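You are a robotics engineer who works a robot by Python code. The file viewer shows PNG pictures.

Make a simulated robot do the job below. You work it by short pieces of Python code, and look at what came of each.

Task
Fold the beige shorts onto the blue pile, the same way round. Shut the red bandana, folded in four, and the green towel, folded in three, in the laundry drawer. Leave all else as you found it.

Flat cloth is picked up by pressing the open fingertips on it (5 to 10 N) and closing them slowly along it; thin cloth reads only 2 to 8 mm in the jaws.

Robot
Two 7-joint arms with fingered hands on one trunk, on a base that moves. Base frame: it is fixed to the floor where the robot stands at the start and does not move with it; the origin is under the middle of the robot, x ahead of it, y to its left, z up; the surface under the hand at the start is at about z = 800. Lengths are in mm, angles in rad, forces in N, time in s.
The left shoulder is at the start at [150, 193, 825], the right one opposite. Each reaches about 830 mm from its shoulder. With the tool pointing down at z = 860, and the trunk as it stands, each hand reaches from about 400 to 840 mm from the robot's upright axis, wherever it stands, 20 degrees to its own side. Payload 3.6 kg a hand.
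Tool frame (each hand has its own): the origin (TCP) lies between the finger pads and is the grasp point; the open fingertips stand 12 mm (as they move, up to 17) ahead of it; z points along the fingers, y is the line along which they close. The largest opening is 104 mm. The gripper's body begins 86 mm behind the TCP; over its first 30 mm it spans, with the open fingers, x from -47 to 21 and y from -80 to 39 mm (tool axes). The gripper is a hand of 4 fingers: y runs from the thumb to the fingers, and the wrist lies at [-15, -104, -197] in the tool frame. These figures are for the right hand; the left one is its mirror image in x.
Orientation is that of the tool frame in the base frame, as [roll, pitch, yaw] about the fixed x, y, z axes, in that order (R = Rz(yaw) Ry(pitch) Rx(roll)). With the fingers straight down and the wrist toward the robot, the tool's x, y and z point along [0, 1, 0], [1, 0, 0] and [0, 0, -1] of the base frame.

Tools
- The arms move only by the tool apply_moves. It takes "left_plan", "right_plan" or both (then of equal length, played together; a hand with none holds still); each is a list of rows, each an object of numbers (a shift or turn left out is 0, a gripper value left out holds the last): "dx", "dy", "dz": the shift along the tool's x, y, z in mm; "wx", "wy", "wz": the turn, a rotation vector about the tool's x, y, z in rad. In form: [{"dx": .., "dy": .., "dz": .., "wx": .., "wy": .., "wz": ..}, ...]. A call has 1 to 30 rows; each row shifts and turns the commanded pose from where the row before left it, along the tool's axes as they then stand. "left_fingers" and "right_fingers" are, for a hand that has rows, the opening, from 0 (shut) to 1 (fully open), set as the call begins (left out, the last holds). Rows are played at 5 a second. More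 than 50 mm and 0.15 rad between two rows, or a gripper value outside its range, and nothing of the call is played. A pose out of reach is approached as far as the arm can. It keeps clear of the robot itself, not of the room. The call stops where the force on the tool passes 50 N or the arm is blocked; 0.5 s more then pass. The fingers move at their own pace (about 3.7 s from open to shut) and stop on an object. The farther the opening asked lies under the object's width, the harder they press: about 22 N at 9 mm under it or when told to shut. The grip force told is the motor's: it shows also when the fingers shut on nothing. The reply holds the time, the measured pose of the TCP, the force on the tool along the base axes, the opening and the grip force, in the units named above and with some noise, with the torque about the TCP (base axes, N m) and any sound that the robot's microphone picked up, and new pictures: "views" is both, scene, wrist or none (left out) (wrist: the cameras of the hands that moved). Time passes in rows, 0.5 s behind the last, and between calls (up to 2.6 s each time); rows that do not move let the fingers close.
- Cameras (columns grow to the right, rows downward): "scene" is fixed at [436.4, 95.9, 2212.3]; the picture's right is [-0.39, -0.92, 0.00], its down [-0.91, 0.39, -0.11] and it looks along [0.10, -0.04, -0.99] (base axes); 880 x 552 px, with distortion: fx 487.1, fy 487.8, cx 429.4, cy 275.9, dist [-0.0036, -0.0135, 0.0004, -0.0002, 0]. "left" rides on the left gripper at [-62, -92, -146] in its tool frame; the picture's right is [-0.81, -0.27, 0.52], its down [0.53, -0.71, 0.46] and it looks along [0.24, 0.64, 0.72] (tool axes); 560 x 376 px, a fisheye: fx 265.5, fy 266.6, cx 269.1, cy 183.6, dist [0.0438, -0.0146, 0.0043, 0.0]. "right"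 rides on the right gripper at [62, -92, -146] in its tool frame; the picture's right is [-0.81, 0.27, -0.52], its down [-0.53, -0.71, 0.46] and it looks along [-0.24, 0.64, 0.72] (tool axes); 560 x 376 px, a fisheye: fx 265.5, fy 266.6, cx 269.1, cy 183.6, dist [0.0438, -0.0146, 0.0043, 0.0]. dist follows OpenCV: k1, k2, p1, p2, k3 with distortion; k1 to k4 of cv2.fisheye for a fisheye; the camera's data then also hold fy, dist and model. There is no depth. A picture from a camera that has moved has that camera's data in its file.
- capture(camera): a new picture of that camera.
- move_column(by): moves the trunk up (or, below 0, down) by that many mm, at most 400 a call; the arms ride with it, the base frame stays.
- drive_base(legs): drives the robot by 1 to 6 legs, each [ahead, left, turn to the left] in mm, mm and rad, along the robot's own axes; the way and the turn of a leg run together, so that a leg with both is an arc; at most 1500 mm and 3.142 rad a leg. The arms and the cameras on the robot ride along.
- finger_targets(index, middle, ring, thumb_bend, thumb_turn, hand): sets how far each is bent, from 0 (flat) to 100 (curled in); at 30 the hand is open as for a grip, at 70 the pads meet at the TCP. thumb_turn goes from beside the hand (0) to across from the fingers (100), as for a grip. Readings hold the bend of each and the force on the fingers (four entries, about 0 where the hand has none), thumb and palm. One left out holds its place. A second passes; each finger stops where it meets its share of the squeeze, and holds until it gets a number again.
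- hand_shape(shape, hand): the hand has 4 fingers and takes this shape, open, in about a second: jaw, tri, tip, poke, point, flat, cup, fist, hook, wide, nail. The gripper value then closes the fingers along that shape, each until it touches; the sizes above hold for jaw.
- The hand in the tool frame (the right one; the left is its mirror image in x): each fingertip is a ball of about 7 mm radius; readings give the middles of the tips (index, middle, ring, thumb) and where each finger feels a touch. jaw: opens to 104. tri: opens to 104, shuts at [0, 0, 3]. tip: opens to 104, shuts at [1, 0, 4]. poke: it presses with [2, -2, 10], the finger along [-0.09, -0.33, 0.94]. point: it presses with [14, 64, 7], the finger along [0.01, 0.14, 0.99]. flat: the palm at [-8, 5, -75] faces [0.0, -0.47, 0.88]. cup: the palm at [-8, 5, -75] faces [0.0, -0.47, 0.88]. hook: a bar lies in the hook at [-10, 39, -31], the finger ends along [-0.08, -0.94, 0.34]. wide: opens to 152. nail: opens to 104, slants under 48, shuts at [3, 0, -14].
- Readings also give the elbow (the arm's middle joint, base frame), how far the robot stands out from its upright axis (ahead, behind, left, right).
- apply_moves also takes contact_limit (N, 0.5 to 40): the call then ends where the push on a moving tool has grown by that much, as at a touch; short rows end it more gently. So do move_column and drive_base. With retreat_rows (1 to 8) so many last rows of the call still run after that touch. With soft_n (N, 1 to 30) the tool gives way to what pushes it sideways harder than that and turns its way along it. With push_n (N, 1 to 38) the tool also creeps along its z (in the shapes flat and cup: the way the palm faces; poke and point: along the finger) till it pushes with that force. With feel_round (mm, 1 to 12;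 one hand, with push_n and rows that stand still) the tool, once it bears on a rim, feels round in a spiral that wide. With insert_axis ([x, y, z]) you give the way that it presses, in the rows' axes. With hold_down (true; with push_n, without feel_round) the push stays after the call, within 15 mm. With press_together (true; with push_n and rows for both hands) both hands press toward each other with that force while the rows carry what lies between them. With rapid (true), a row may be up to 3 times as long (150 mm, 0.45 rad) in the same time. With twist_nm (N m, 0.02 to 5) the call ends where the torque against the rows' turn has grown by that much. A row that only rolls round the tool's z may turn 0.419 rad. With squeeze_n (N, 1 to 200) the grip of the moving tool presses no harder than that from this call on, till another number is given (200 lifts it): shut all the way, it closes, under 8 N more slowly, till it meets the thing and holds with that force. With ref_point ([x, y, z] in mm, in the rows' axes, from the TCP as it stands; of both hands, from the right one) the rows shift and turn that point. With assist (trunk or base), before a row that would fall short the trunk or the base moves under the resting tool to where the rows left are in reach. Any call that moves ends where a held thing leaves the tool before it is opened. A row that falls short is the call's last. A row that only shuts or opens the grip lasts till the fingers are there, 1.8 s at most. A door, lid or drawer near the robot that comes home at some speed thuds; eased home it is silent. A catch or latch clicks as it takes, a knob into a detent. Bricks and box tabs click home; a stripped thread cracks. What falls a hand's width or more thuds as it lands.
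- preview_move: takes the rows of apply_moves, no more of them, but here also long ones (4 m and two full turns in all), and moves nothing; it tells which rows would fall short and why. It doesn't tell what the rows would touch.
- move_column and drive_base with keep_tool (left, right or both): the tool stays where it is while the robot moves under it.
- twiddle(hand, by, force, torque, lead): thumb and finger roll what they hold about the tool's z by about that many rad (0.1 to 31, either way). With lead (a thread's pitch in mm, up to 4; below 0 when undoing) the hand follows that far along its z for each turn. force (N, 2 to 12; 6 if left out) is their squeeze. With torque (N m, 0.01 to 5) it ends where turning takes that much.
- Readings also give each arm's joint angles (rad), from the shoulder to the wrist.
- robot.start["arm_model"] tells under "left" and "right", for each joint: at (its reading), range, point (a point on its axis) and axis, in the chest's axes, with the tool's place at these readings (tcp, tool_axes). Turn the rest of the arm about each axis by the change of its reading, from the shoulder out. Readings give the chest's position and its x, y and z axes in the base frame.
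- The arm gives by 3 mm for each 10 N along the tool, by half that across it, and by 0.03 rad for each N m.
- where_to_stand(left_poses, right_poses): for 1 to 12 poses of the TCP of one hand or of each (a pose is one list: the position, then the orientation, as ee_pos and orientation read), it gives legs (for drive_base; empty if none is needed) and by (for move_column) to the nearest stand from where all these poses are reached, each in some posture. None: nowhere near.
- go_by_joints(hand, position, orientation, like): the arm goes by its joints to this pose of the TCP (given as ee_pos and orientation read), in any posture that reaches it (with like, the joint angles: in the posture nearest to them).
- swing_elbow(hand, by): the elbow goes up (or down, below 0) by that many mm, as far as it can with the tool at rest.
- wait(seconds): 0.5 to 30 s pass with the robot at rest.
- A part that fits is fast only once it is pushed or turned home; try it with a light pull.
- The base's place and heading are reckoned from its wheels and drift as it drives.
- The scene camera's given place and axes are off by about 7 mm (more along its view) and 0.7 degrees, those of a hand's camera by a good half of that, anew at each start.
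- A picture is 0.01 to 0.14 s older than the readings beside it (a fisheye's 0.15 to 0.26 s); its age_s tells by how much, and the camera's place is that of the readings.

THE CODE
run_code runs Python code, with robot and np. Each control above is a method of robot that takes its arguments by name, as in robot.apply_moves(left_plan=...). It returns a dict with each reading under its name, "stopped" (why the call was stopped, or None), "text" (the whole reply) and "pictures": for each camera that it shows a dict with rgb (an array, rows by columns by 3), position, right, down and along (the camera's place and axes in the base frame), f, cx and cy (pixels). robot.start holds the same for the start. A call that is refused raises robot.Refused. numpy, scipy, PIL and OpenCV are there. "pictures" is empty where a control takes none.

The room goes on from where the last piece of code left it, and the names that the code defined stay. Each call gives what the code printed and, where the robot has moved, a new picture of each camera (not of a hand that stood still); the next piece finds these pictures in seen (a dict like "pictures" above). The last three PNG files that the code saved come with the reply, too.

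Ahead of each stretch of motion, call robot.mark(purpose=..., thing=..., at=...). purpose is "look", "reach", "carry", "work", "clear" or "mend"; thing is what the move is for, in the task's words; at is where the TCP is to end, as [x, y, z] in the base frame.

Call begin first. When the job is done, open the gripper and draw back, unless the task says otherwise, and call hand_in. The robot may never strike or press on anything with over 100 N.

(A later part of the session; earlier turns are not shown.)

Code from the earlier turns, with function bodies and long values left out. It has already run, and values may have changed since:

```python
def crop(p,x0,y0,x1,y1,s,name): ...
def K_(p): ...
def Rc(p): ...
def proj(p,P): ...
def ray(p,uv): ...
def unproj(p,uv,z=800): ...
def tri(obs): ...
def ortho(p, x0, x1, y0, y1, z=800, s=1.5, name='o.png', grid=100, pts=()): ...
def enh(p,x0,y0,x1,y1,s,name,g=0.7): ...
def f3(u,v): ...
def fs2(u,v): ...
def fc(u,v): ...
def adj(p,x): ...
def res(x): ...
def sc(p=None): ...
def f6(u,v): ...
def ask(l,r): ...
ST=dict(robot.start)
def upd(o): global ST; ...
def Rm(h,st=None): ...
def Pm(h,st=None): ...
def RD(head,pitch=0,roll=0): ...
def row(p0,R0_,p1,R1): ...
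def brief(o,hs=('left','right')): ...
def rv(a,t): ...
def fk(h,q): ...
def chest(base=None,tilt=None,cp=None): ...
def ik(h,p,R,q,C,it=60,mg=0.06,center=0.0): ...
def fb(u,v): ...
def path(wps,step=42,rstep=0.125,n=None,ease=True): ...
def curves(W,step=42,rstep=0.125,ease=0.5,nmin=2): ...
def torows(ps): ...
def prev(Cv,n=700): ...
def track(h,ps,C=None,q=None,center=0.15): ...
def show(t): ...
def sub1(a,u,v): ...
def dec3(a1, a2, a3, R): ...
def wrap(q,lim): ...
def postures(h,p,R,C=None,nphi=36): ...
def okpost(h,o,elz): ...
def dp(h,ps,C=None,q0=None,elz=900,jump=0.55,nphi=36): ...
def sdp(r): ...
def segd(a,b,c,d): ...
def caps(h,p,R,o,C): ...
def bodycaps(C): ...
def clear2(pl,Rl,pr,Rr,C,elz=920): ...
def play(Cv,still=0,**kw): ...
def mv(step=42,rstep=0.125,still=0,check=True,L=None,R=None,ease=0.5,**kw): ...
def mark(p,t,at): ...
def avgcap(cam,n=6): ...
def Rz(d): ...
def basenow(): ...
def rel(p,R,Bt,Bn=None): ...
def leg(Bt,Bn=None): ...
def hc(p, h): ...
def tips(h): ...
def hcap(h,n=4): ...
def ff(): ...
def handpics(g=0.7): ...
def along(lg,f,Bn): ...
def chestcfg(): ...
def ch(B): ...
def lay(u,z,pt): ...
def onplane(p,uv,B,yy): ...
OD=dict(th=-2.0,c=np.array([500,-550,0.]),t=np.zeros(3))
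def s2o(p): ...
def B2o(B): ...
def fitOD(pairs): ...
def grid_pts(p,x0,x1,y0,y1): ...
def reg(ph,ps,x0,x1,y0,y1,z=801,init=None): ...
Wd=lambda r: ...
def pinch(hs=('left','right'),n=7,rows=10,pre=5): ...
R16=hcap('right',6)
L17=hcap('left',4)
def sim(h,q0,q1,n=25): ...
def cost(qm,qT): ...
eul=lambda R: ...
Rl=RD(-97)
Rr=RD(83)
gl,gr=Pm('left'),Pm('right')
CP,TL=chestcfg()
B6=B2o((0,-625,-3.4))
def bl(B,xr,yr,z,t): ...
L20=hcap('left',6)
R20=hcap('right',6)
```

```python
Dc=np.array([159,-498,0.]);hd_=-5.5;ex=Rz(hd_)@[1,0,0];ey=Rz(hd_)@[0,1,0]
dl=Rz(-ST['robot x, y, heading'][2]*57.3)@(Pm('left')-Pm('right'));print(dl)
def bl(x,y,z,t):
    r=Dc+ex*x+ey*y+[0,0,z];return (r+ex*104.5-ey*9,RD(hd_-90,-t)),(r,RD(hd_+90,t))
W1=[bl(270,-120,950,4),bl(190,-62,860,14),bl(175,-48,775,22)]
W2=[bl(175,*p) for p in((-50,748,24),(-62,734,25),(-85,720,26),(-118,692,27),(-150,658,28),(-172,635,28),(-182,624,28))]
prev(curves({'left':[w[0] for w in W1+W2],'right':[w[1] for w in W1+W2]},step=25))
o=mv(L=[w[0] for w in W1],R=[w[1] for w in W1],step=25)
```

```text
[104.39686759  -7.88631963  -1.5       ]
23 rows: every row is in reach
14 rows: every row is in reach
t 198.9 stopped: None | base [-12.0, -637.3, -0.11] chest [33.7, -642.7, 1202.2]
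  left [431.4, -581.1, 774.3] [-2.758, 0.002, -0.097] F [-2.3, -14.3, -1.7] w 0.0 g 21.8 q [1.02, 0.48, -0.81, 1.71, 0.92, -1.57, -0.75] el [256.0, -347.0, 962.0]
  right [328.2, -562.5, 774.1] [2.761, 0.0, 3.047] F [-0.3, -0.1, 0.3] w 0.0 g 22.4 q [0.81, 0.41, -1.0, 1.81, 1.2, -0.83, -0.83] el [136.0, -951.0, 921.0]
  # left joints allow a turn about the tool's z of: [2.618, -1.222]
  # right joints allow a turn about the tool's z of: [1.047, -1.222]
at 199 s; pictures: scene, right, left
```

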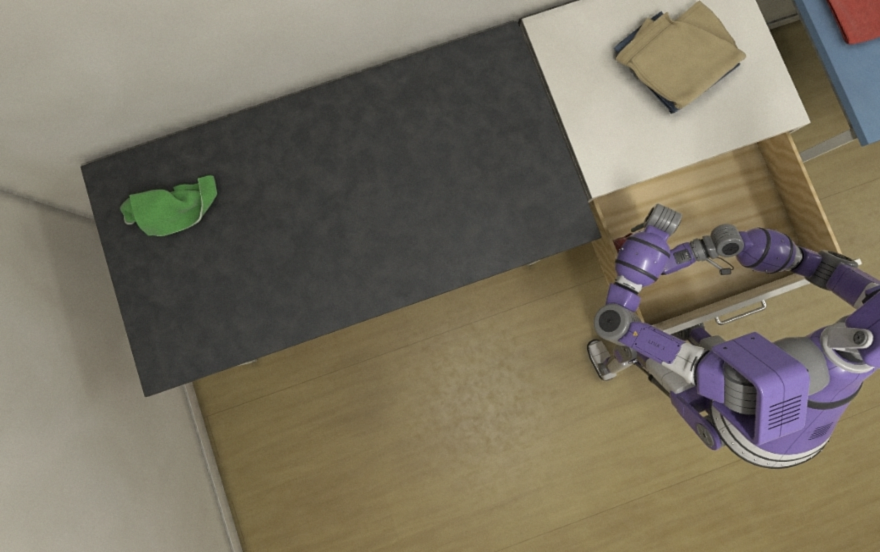

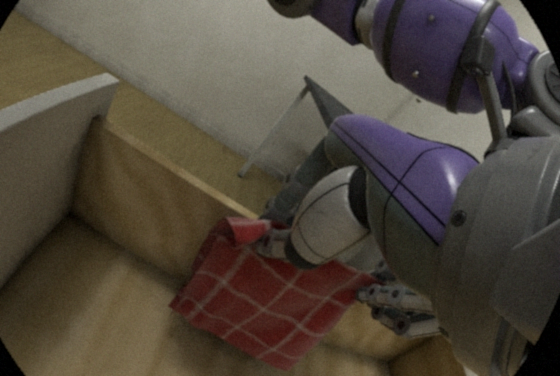

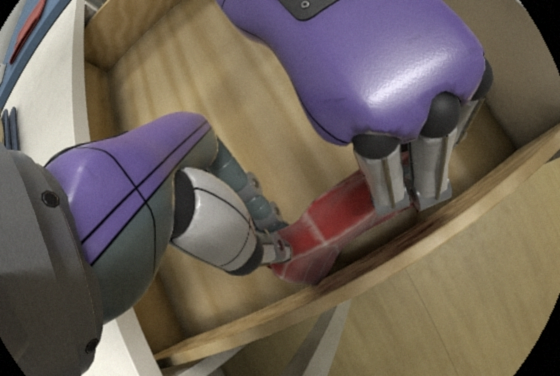

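```python
Fv=np.array(ST['left_ft_force']);Tq=np.array(ST['left_ft_torque']);r0=np.cross(Fv,Tq)/(Fv@Fv)*1000
print(Fv,Tq,'line through',(Pm('left')+r0).round(),'cam',(Pm('left')+Rm('left')@[-62,-92,-146]).round())
def camgap(h,q,C=None):
    c,M=C or chest();x,R,P,A=fk(h,q);cam=x+R@np.array([62 if h=='right' else -62,-92,-146]);w=P[5];a=A[4]
    if (P[3]-w)@a<0:a=-a
    t=(cam-w)@a;return round(t),round(np.linalg.norm(cam-w-t*a))
print(camgap('left',ST['left_joint angles']),camgap('left',[1.64,0.01,-0.43,0.84,1.03,-1.68,-1.07]),camgap('right',[2.16,0.29,-0.91,1.62,2.09,-1.78,-0.73]),camgap('left',[2.15,0.53,-1.36,0.83,1.38,-1.72,-0.66]))
for w in(W1[-1],W2[3],W2[-1]):
    print([(int(o_['el'][2]),camgap('left',o_['q'])[1]) for o_ in postures('left',*w[0]) if o_['q'][1]<1.57 and o_['q'][5]<0 and o_['mg']>.1])
```

```text
[ -2.3 -14.3  -1.7] [ 0.15 -0.06  0.03] line through [ 429. -582.  785.] cam [ 373. -545.  944.]
(68, 64) (82, 44) (76, 55) (70, 62)
[(905, 25), (914, 35), (927, 47), (946, 57), (969, 67), (995, 75), (1024, 81), (1055, 87), (1087, 90), (1119, 92), (1151, 93), (1180, 93), (1206, 92)]
[(909, 43), (907, 45), (909, 50), (915, 57), (925, 64), (939, 71), (956, 77), (976, 83), (998, 87), (1022, 90), (1046, 92), (1070, 93), (1093, 93), (1115, 92), (1135, 91)]
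[(931, 68), (930, 70), (931, 72), (935, 75), (941, 78), (949, 82), (959, 85), (971, 88), (984, 90), (998, 92), (1012, 93), (1026, 93), (1040, 93), (1053, 93)]
at 199 s; pictures: none, as the robot has not moved
```

```python
o=brief(robot.wait(seconds=0.6));print(ST['left_ft_torque'],ST['right_ft_torque']);ff()
L21=hcap('left',4);R21=hcap('right',4);enh(L21,150,100,480,376,4,'a.png',0.8);enh(R21,140,150,470,376,4,'b.png',0.6)
```

```text
t 200.3 stopped: None | base [-12.0, -637.3, -0.11] chest [33.8, -642.7, 1202.1]
  left [431.5, -581.3, 774.9] [-2.759, 0.0, -0.096] F [0.0, 0.3, 0.1] w 0.0 g 22.1 q [1.02, 0.48, -0.81, 1.71, 0.92, -1.57, -0.75] el [256.0, -347.0, 963.0]
  right [328.6, -562.5, 774.5] [2.761, 0.0, 3.045] F [-0.3, 0.0, 0.3] w 0.0 g 22.2 q [0.81, 0.41, -1.0, 1.81, 1.2, -0.83, -0.83] el [136.0, -951.0, 921.0]
[-0.04, 0.02, 0.03] [-0.08, -0.03, -0.06]
   left ff [0.1, 0.0, 0.0, 0.0, 0.0, 0.0] tips [[425.0, -582.0, 770.0], [441.0, -585.0, 770.0], [459.0, -584.0, 775.0], [431.0, -570.0, 775.0]]
   right ff [0.0, 0.0, 0.0, 0.0, 0.0, 0.1] tips [[323.0, -558.0, 772.0], [342.0, -559.0, 773.0], [357.0, -565.0, 775.0], [328.0, -572.0, 768.0]]
at 200 s; pictures: scene, a.png, b.png
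```

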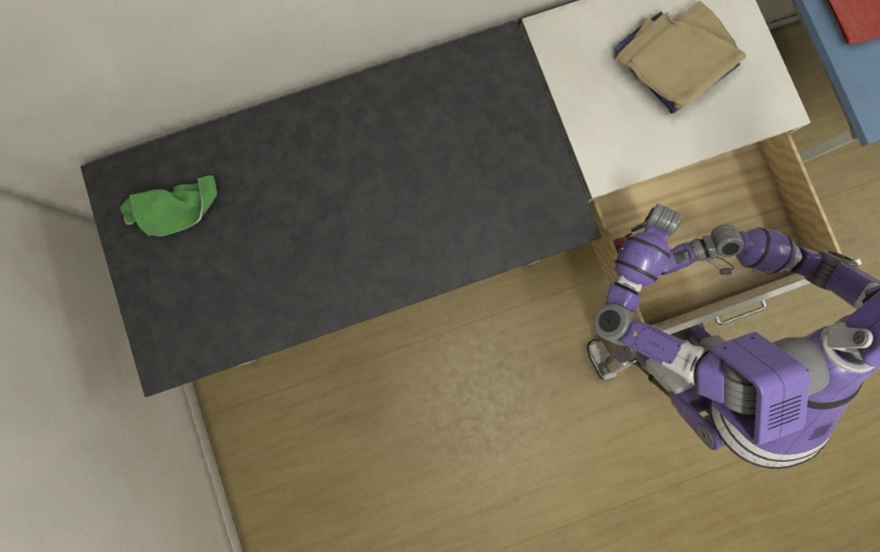

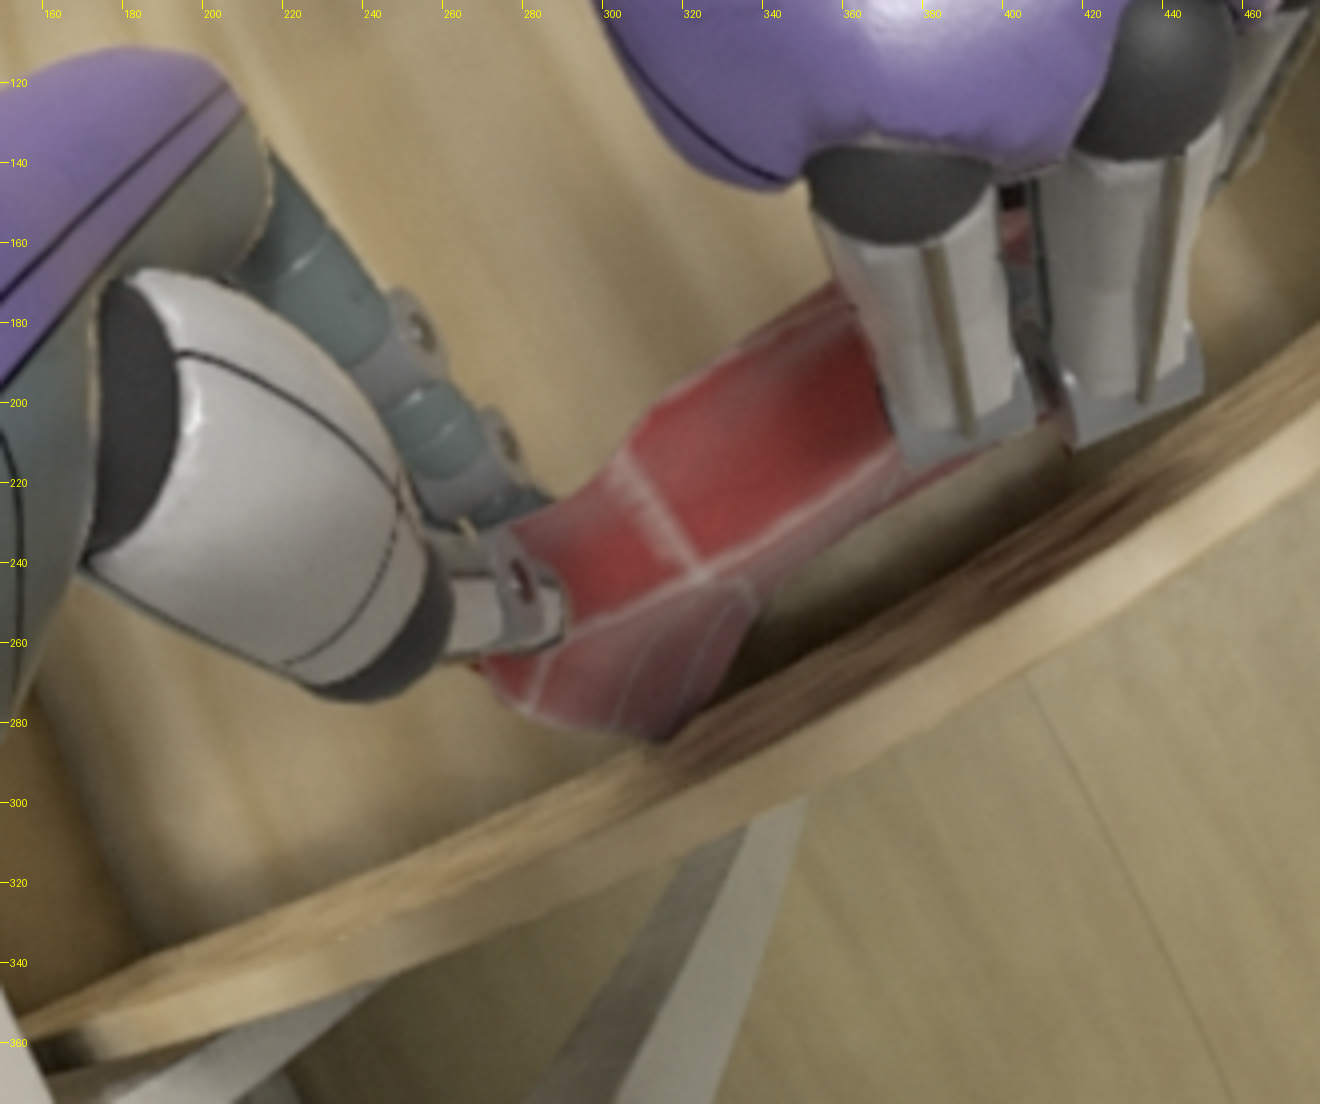

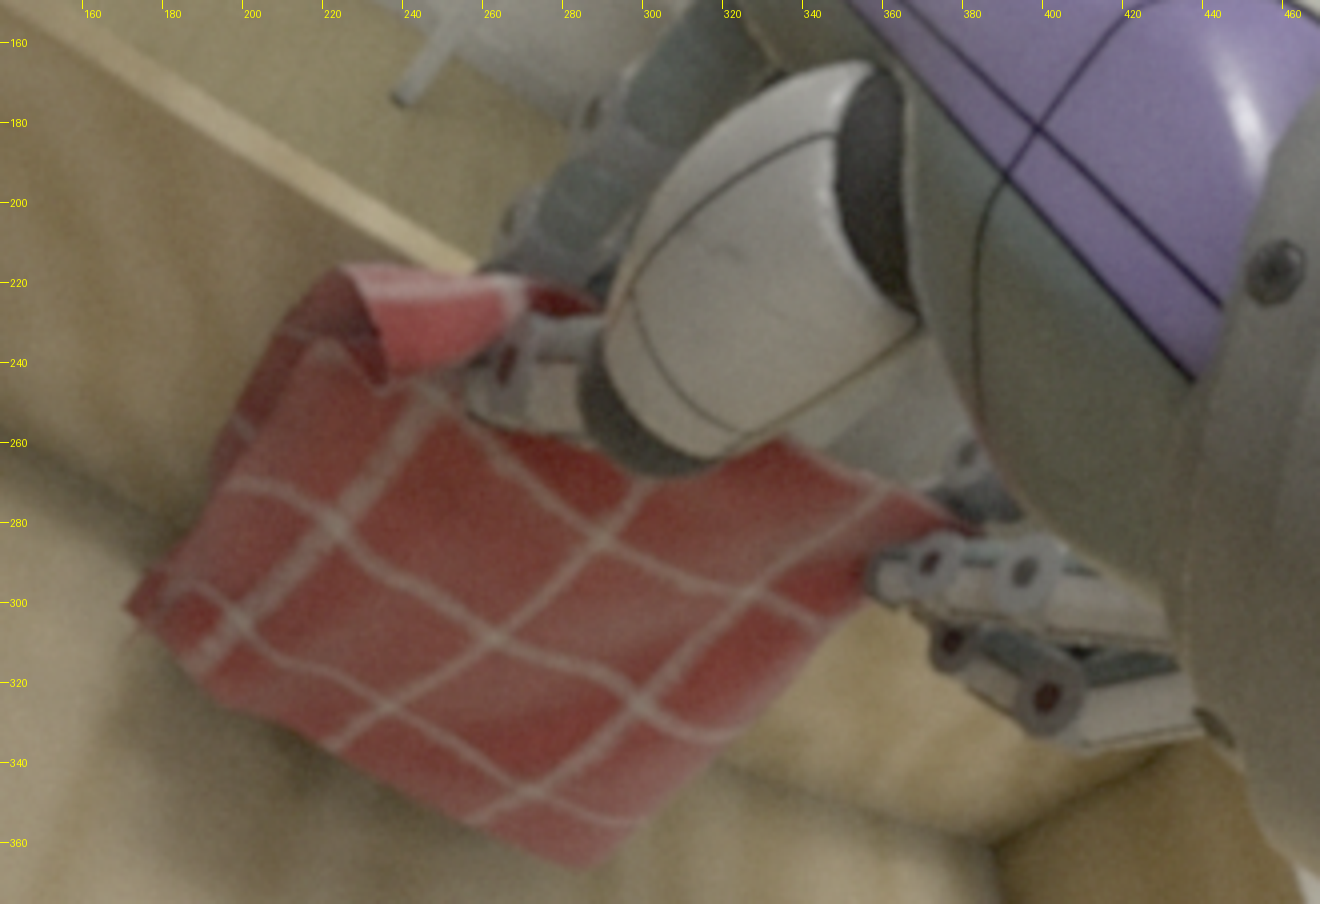

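```python
W2=[bl(175,*p) for p in((-58,748,24),(-72,734,25),(-97,720,26),(-130,692,27),(-162,658,28),(-184,636,28),(-194,626,28))]
mark('carry','red bandana',W2[-1][1][0])
o=mv(L=[w[0] for w in W2],R=[w[1] for w in W2],step=13,still=2)
ortho(sc(avgcap('scene',4)),150,600,-900,-450,603,2.4,'c.png',50)
```

```text
18 rows: every row is in reach
t 204.4 stopped: None | base [-12.0, -637.3, -0.11] chest [33.5, -642.6, 1202.8]
  left [417.6, -726.3, 625.9] [-2.653, 0.0, -0.096] F [-0.2, 0.3, 0.5] w 0.0 g 22.0 q [1.1, -0.06, -1.1, 0.86, 0.68, -1.17, -0.76] el [263.0, -519.0, 954.0]
  right [314.7, -706.8, 626.6] [2.651, 0.0, 3.047] F [0.1, 0.3, 1.7] w 0.0 g 22.2 q [0.61, 0.47, -0.74, 1.2, 1.89, -0.98, -1.91] el [84.0, -966.0, 914.0]
  # left joints allow a turn about the tool's z of: [0.349, -1.222]
  # right joints allow a turn about the tool's z of: [0.873, -1.222]
at 204 s; pictures: scene, right, left, c.png
```

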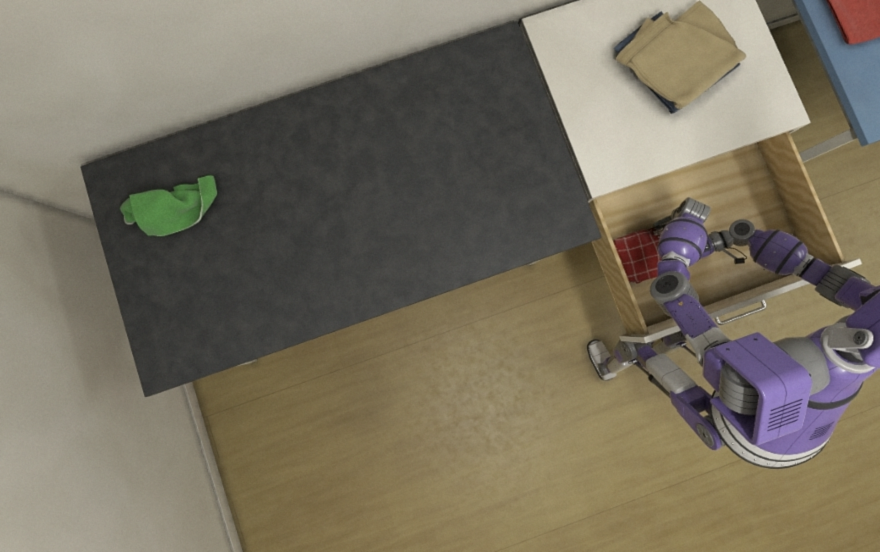

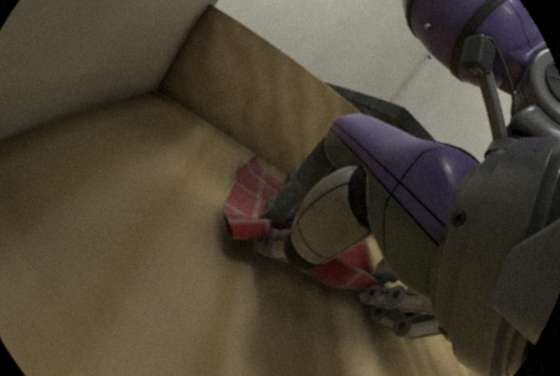

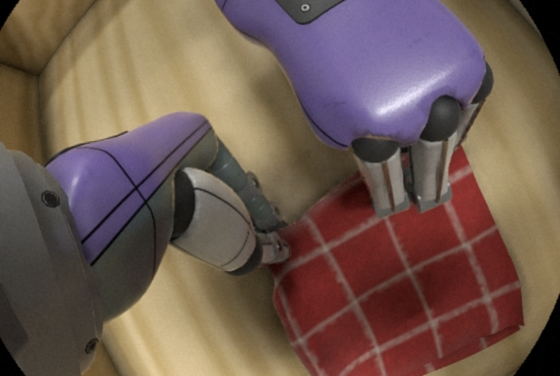

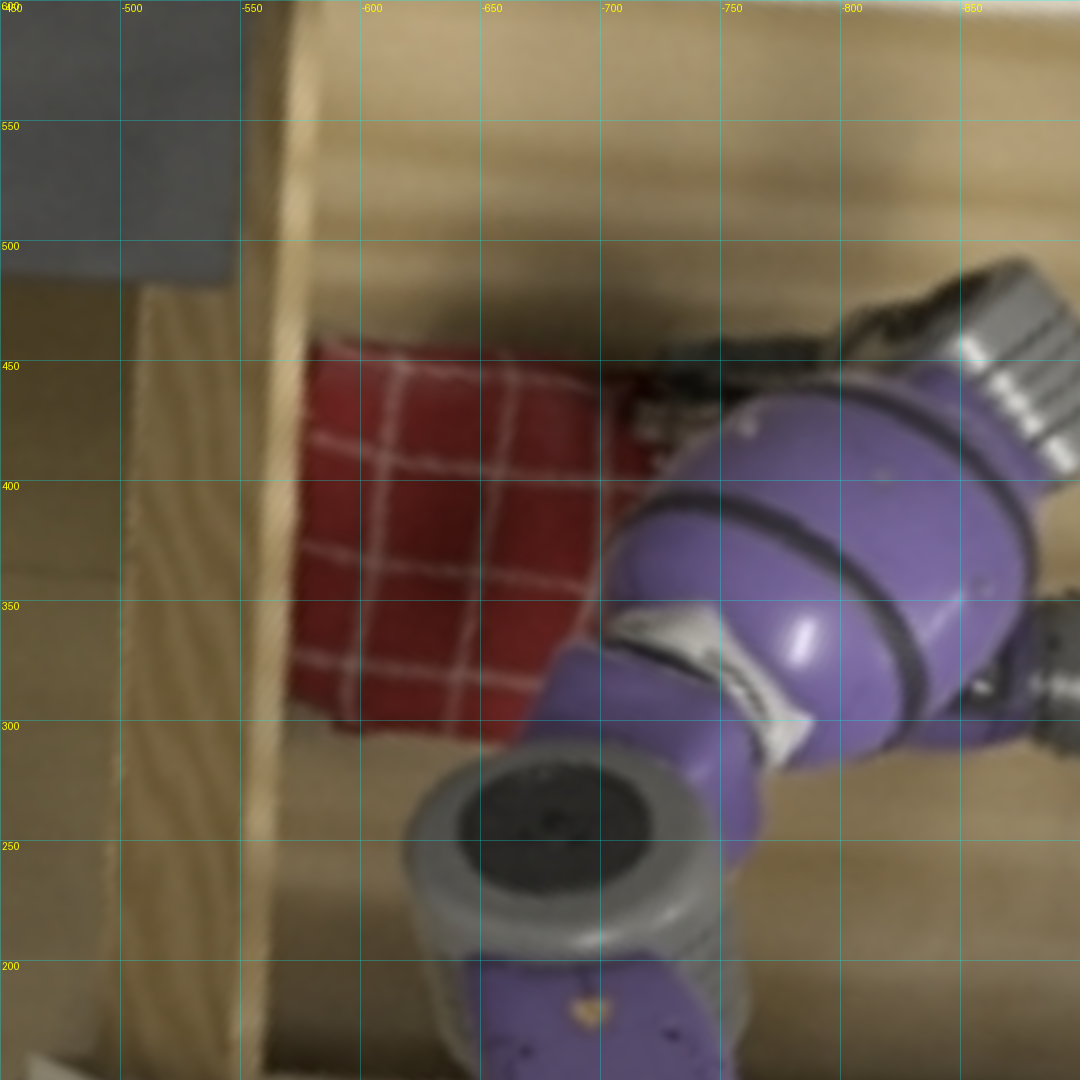

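```python
pl,pr=Pm('left'),Pm('right');Rl,Rr=Rm('left'),Rm('right')
mark('clear','red bandana',pr-ey*60+[0,0,130])
bz=[(0,0),(0,1),(0,2),(0,4),(1,5),(2,7),(5,10),(10,15),(17,24),(26,38),(36,58),(45,84),(50,112),(52,135)]
Cv={'left':[(pl-ey*b+[0,0,z],Rl) for b,z in bz],'right':[(pr-ey*b+[0,0,z],Rr) for b,z in bz]}
prev(Cv);o=play(Cv,left_fingers=0.42,right_fingers=0.42)
L22=hcap('left',6);R22=hcap('right',6)
ortho(L22,230,520,-820,-500,605,3.2,'a.png',50);ortho(R22,230,520,-820,-500,605,3.2,'b.png',50)
```

```text
13 rows: every row is in reach
t 207.5 stopped: None | base [-12.1, -637.3, -0.11] chest [33.6, -642.6, 1203.1]
  left [412.9, -778.4, 760.7] [-2.655, 0.0, -0.096] F [-0.2, 0.1, 0.4] w 43.8 g 0.0 q [1.4, -0.01, -1.38, 1.21, 0.98, -1.37, -0.39] el [324.0, -512.0, 1017.0]
  right [309.3, -758.6, 761.5] [2.653, 0.0, 3.046] F [-0.1, -0.1, 0.5] w 44.8 g 0.1 q [0.57, 0.83, -0.67, 1.76, 1.92, -0.94, -1.55] el [56.0, -1058.0, 974.0]
  # left joints allow a turn about the tool's z of: [0.698, -1.222]
  # right joints allow a turn about the tool's z of: [0.698, -1.222]
at 207 s; pictures: scene, right, left, a.png, b.png
```

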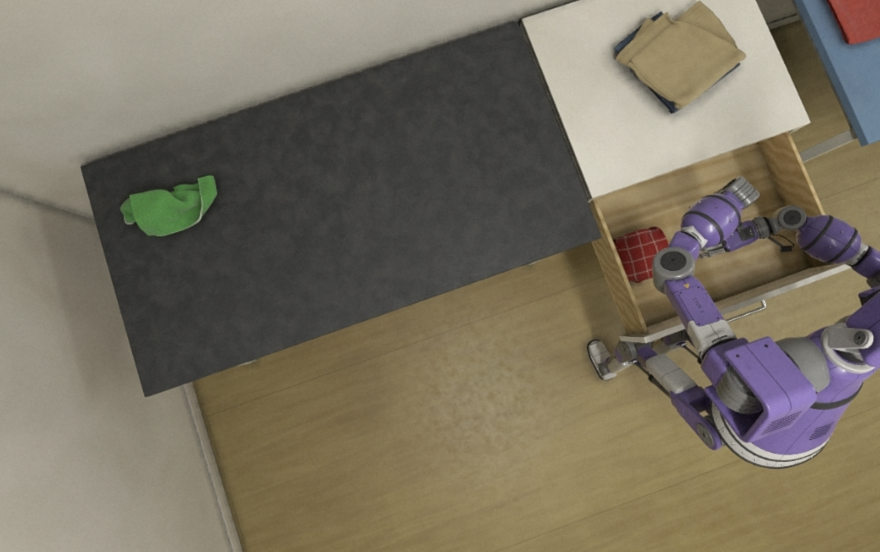

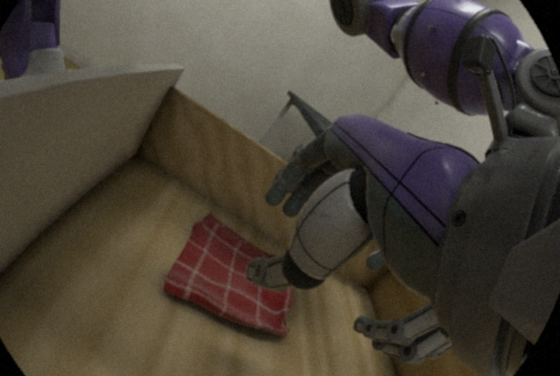

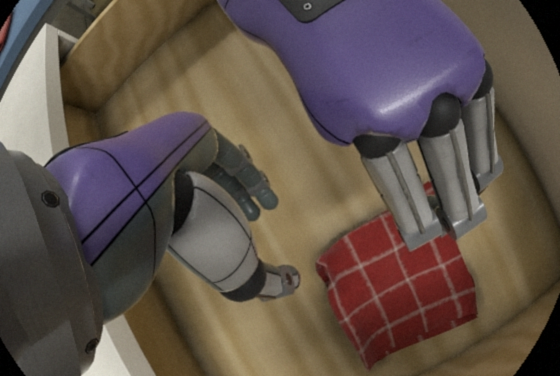

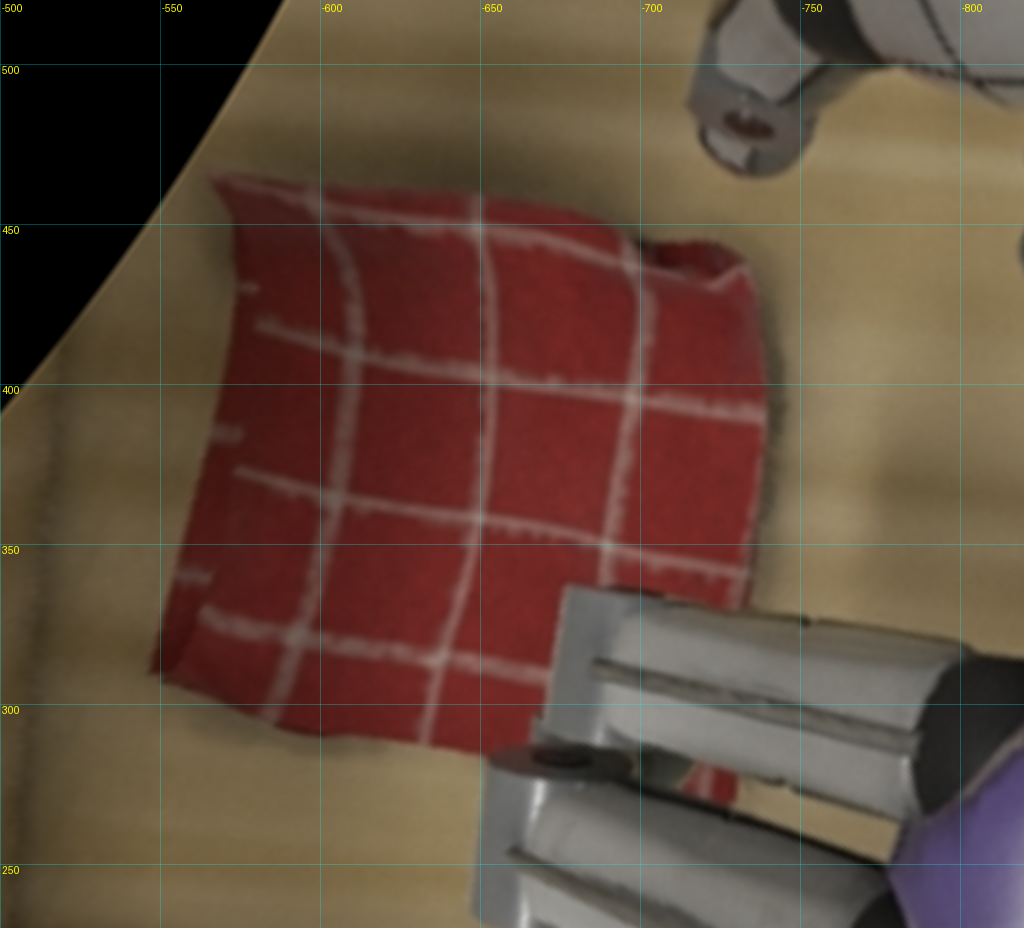

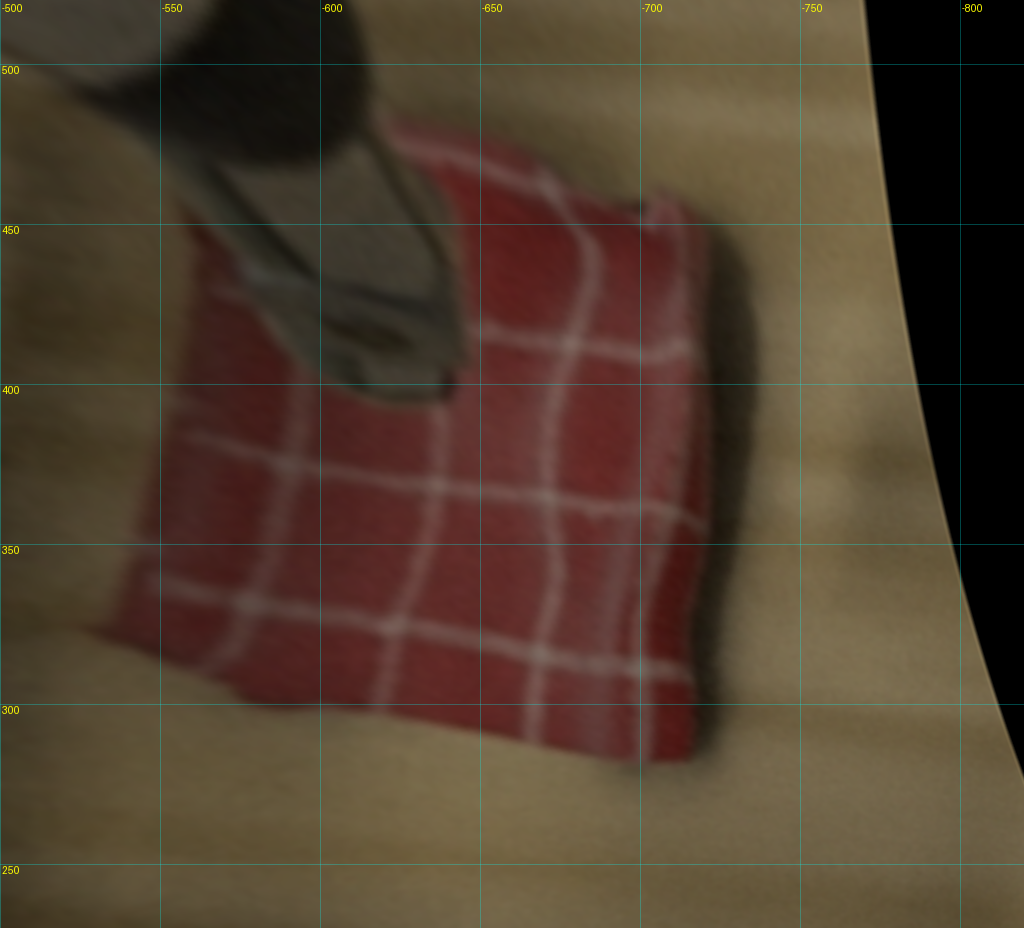

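```python
S23=sc(avgcap('scene',16))
im=ortho(S23,930,1200,480,850,815,4,None);im=np.clip((im/255.)**0.9*1.35*255,0,255).astype(np.uint8)
q=dict(S23);q['rgb']=np.clip(S23['rgb']*1.35,0,255).astype(np.uint8);ortho(q,930,1200,480,850,815,4,'a.png',50)
L18=robot.start
enh(L17,95,10,245,140,9,'b.png',0.8)
enh(R16,30,65,145,160,11,'c.png',0.7)
```

```text
at 207 s; pictures: a.png, b.png, c.png
```

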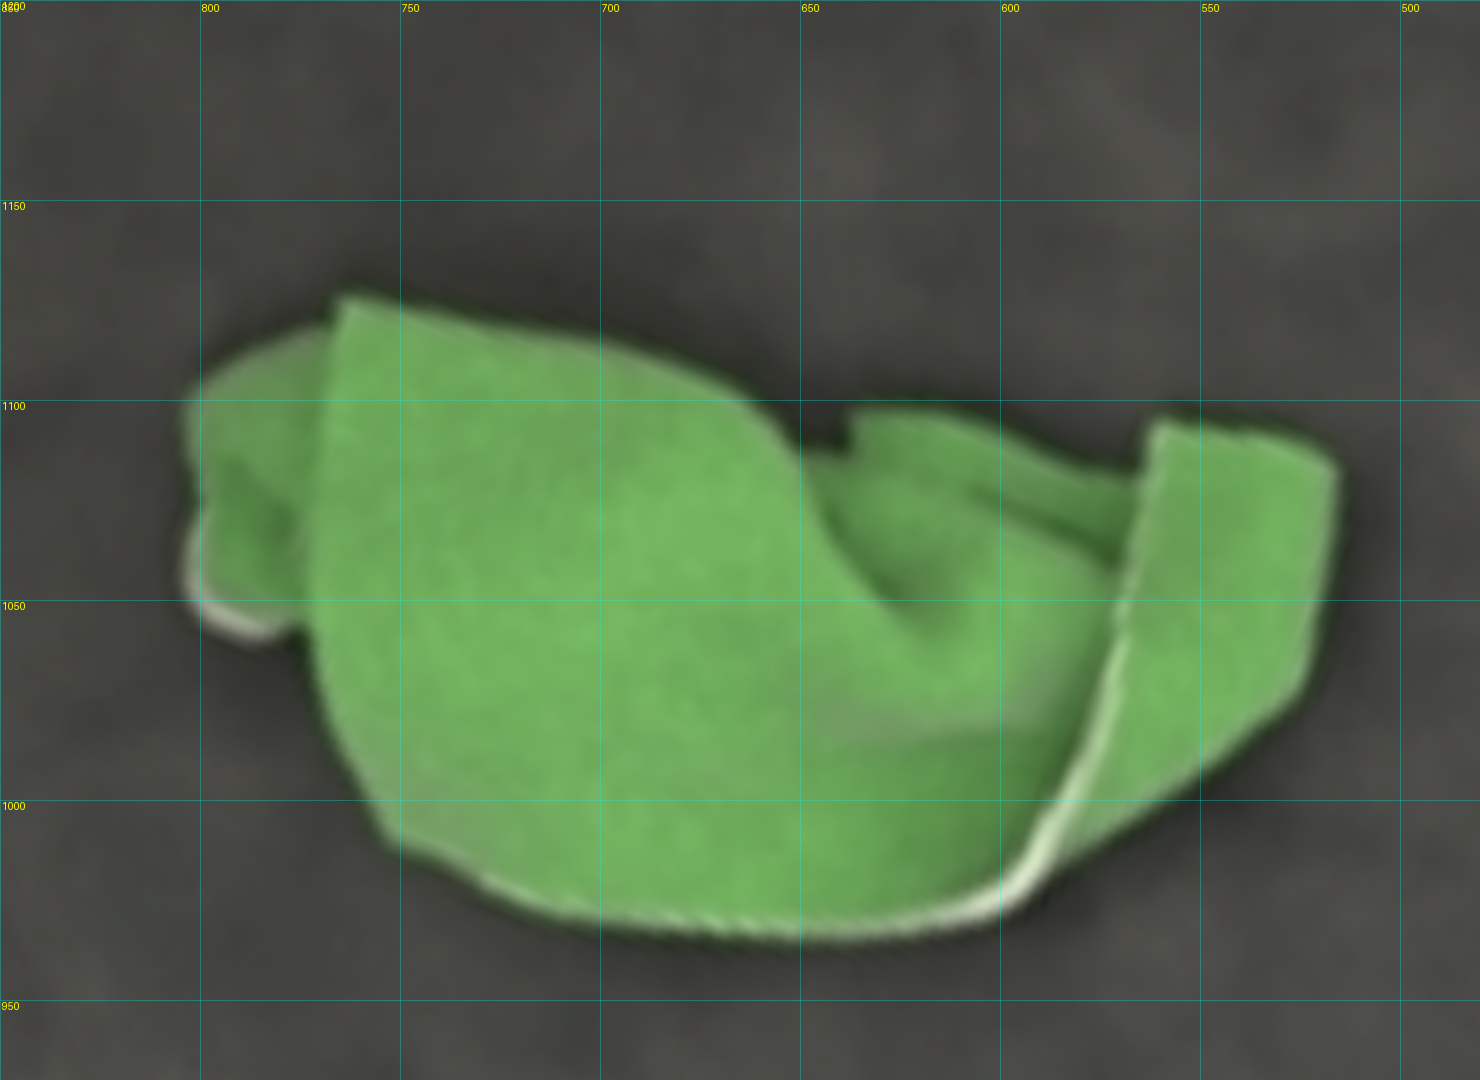

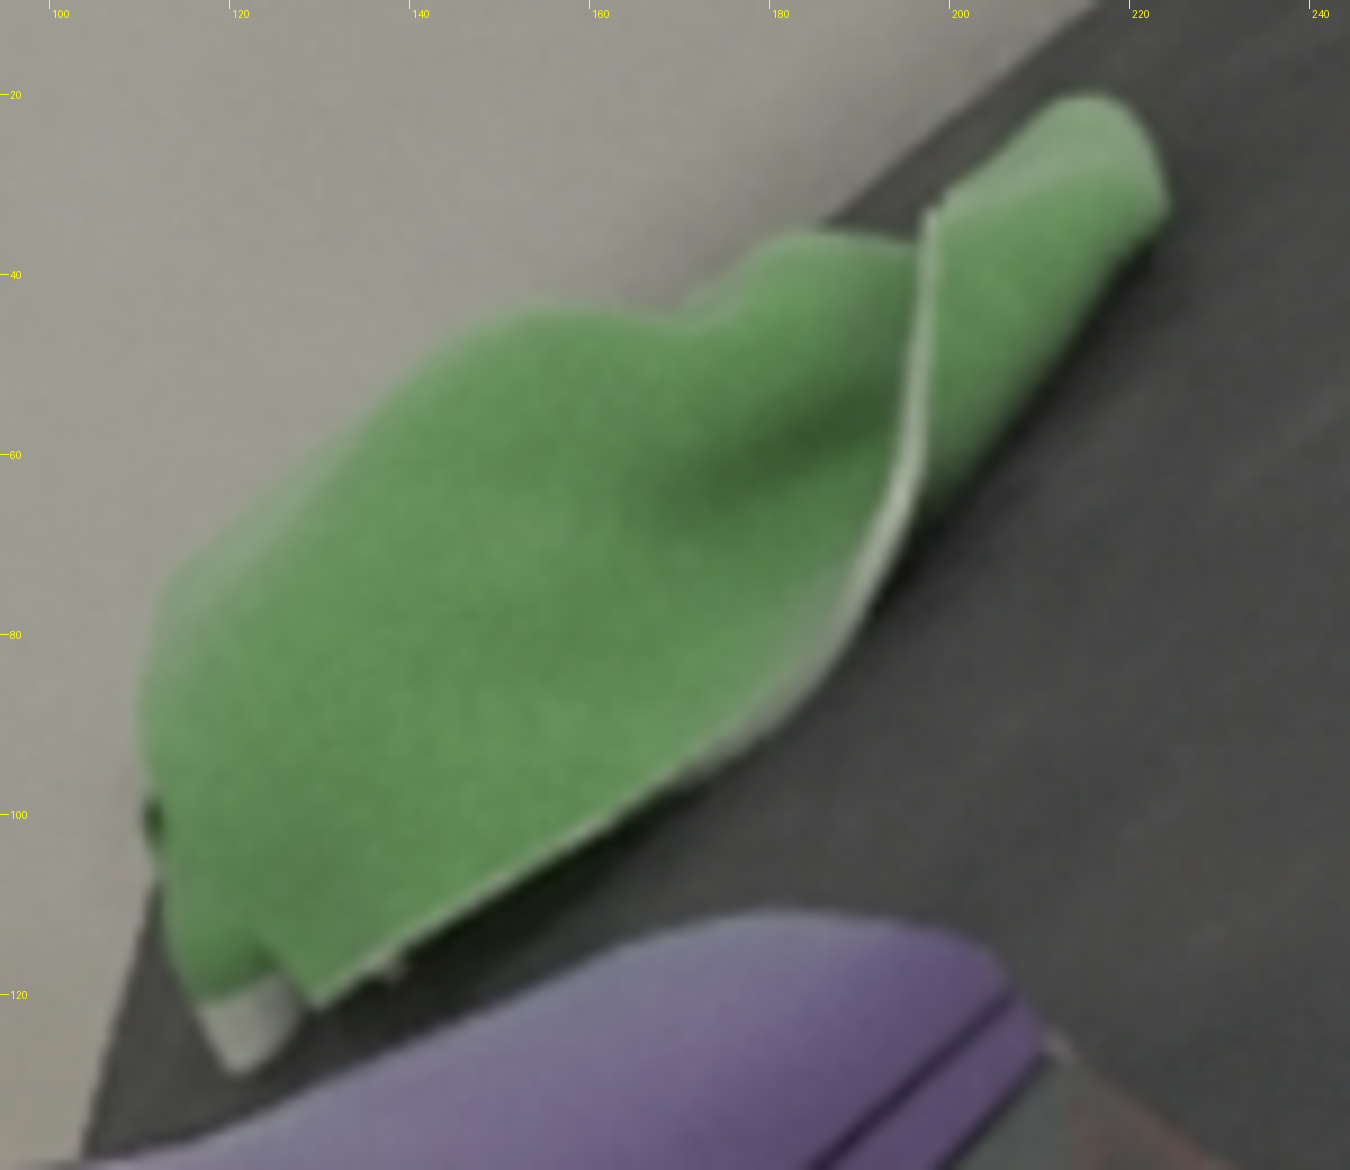

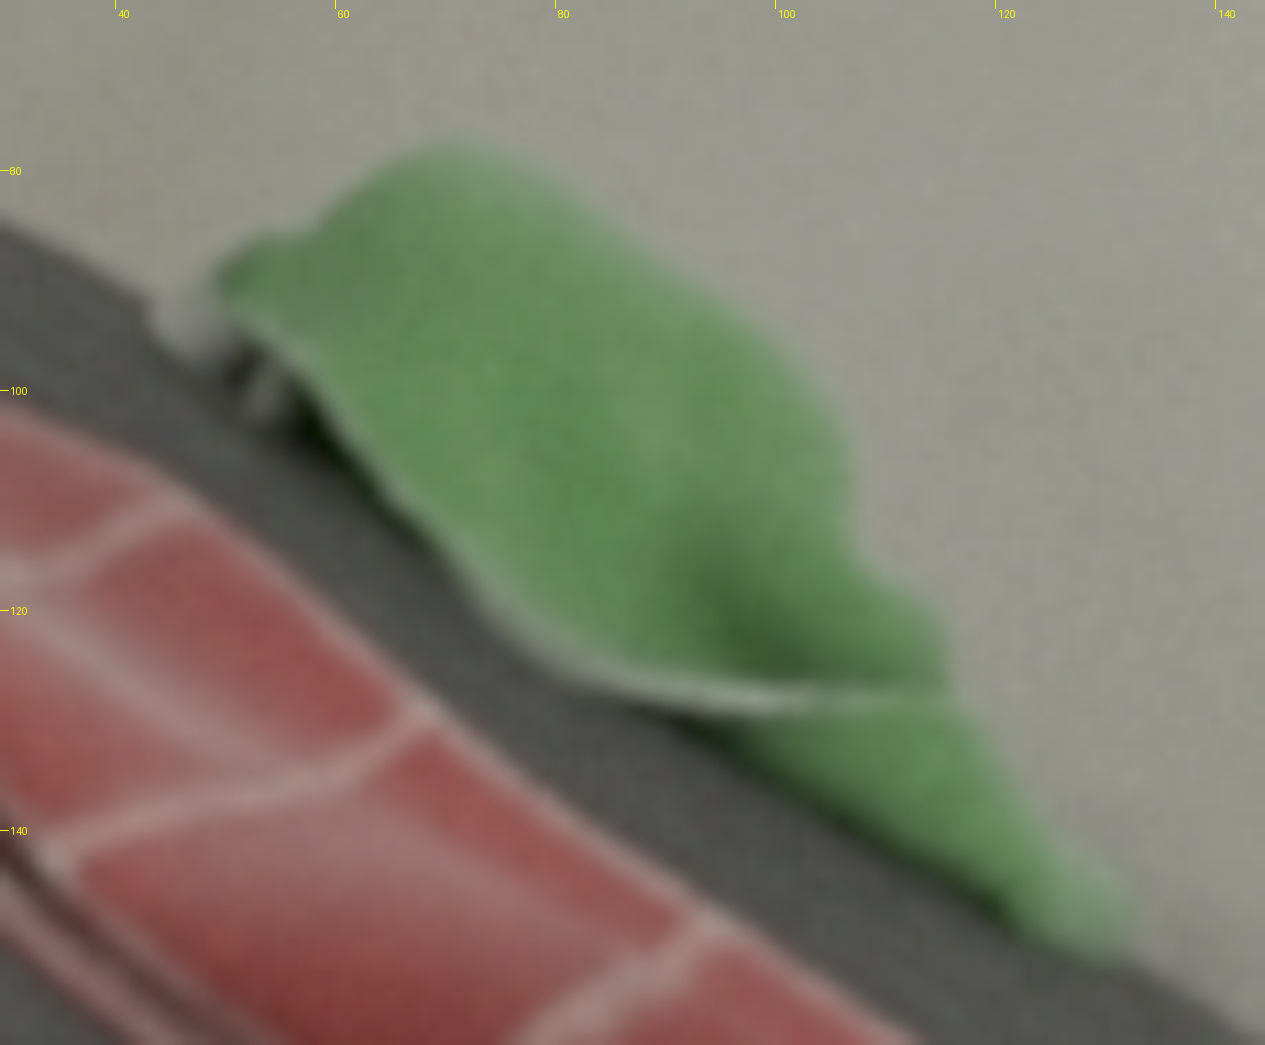

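```python
OD.update(th=-2.1,c=np.array([156,-467,0.]),t=np.array([3,3,0.]))
B7=B2o((425,580,14));print(B7)
pa=s2o((975,745,935));pb=s2o((1075,555,945))
a=rel(pa,RD(-12),B7);b=rel(pb,RD(72),B7);print(a[0],b[0],clear2(*a,*b,chest()))
pl,pr=Pm('left'),Pm('right')
WL=[(pl+[8,25,70],RD(-92,-18)),(np.array([500,-690,905.]),RD(-65,-4)),a]
WR=[(pr+[0,-20,70],RD(82,20)),(np.array([430,-850,915.]),RD(68,6)),b]
Cv=curves({'left':WL,'right':WR});prev(Cv)
print([clear2(*Cv['left'][i],*Cv['right'][i],chest())[:4] for i in range(0,len(Cv['left']),3)])
```

```text
(np.float64(466.18530094222297), np.float64(572.4396706441896), 11.9)
[ 560.98169994 -673.38829714  935.        ] [ 588.84339757 -886.28199316  945.        ] [125, 140, 165, 125, 439, 531, 18, 21]
13 rows: every row is in reach
[[14, 112, 165, 14], [33, 94, 148, 33], [74, 123, 158, 74], [102, 137, 165, 102], [122, 140, 165, 122]]
at 207 s; pictures: scene
```

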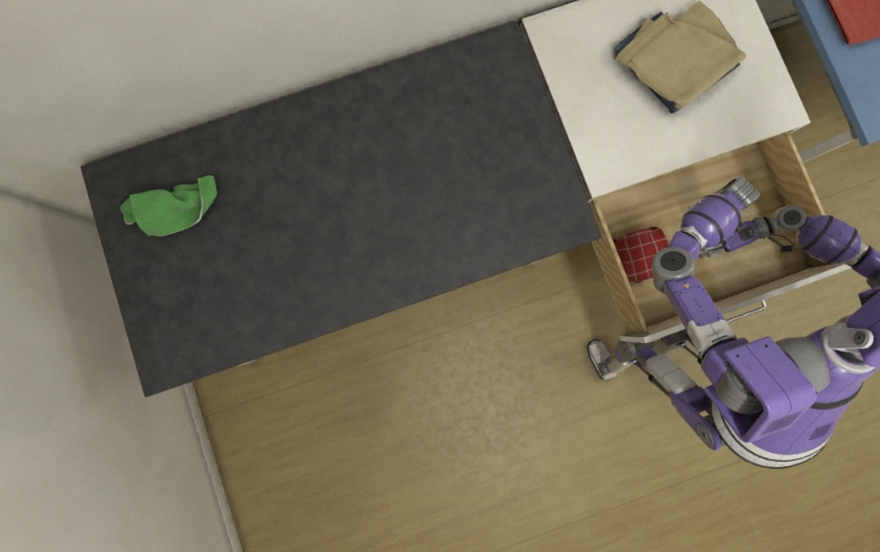

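```python
print(OD, B7, pa, pb)
p=sc()
from PIL import Image
Image.fromarray(p['rgb']).save('scene.png')
```

```text
{'th': -2.1, 'c': array([ 156., -467.,    0.]), 't': array([3., 3., 0.])} (np.float64(466.18530094222297), np.float64(572.4396706441896), 11.9) [1021.86212946  717.17481583  935.        ] [1114.83266418  523.63805014  945.        ]
at 207 s; pictures: scene.png
```

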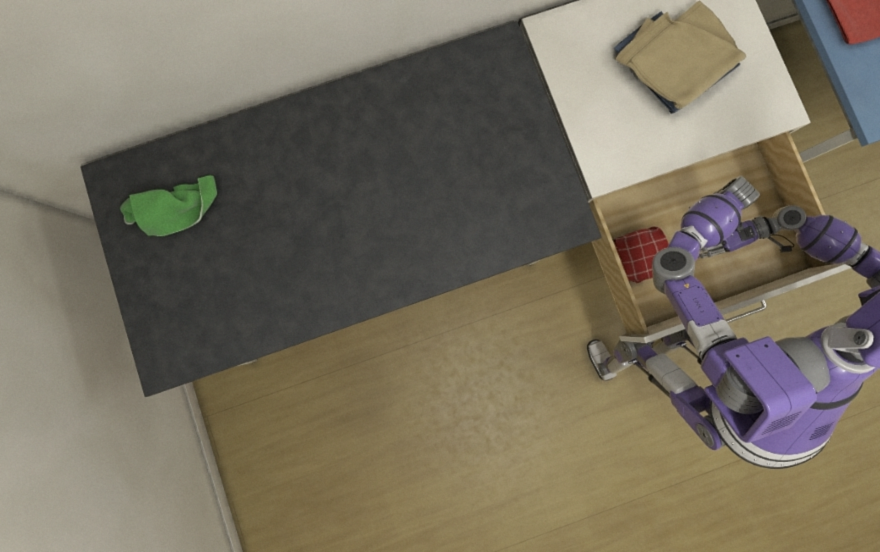

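```python
ortho(S23,880,1220,440,880,z=820,s=2.6,name='o.png',grid=50,pts=[(990,752),(1094,562)])
enh(S23,105,160,235,250,8,'a.png',0.8)
print(prev(Cv))
for h in Cv: print(h,Cv[h][-1][0].round(),Cv[h][-1][1].round(2))
```

```text
13 rows: every row is in reach
every row is in reach
left [ 561. -673.  935.] [[ 0.5   0.86 -0.  ]
 [ 0.86 -0.5  -0.  ]
 [-0.   -0.   -1.  ]]
right [ 589. -886.  945.] [[-0.81  0.59 -0.  ]
 [ 0.59  0.81 -0.  ]
 [-0.   -0.   -1.  ]]
at 207 s; pictures: scene, o.png, a.png
```

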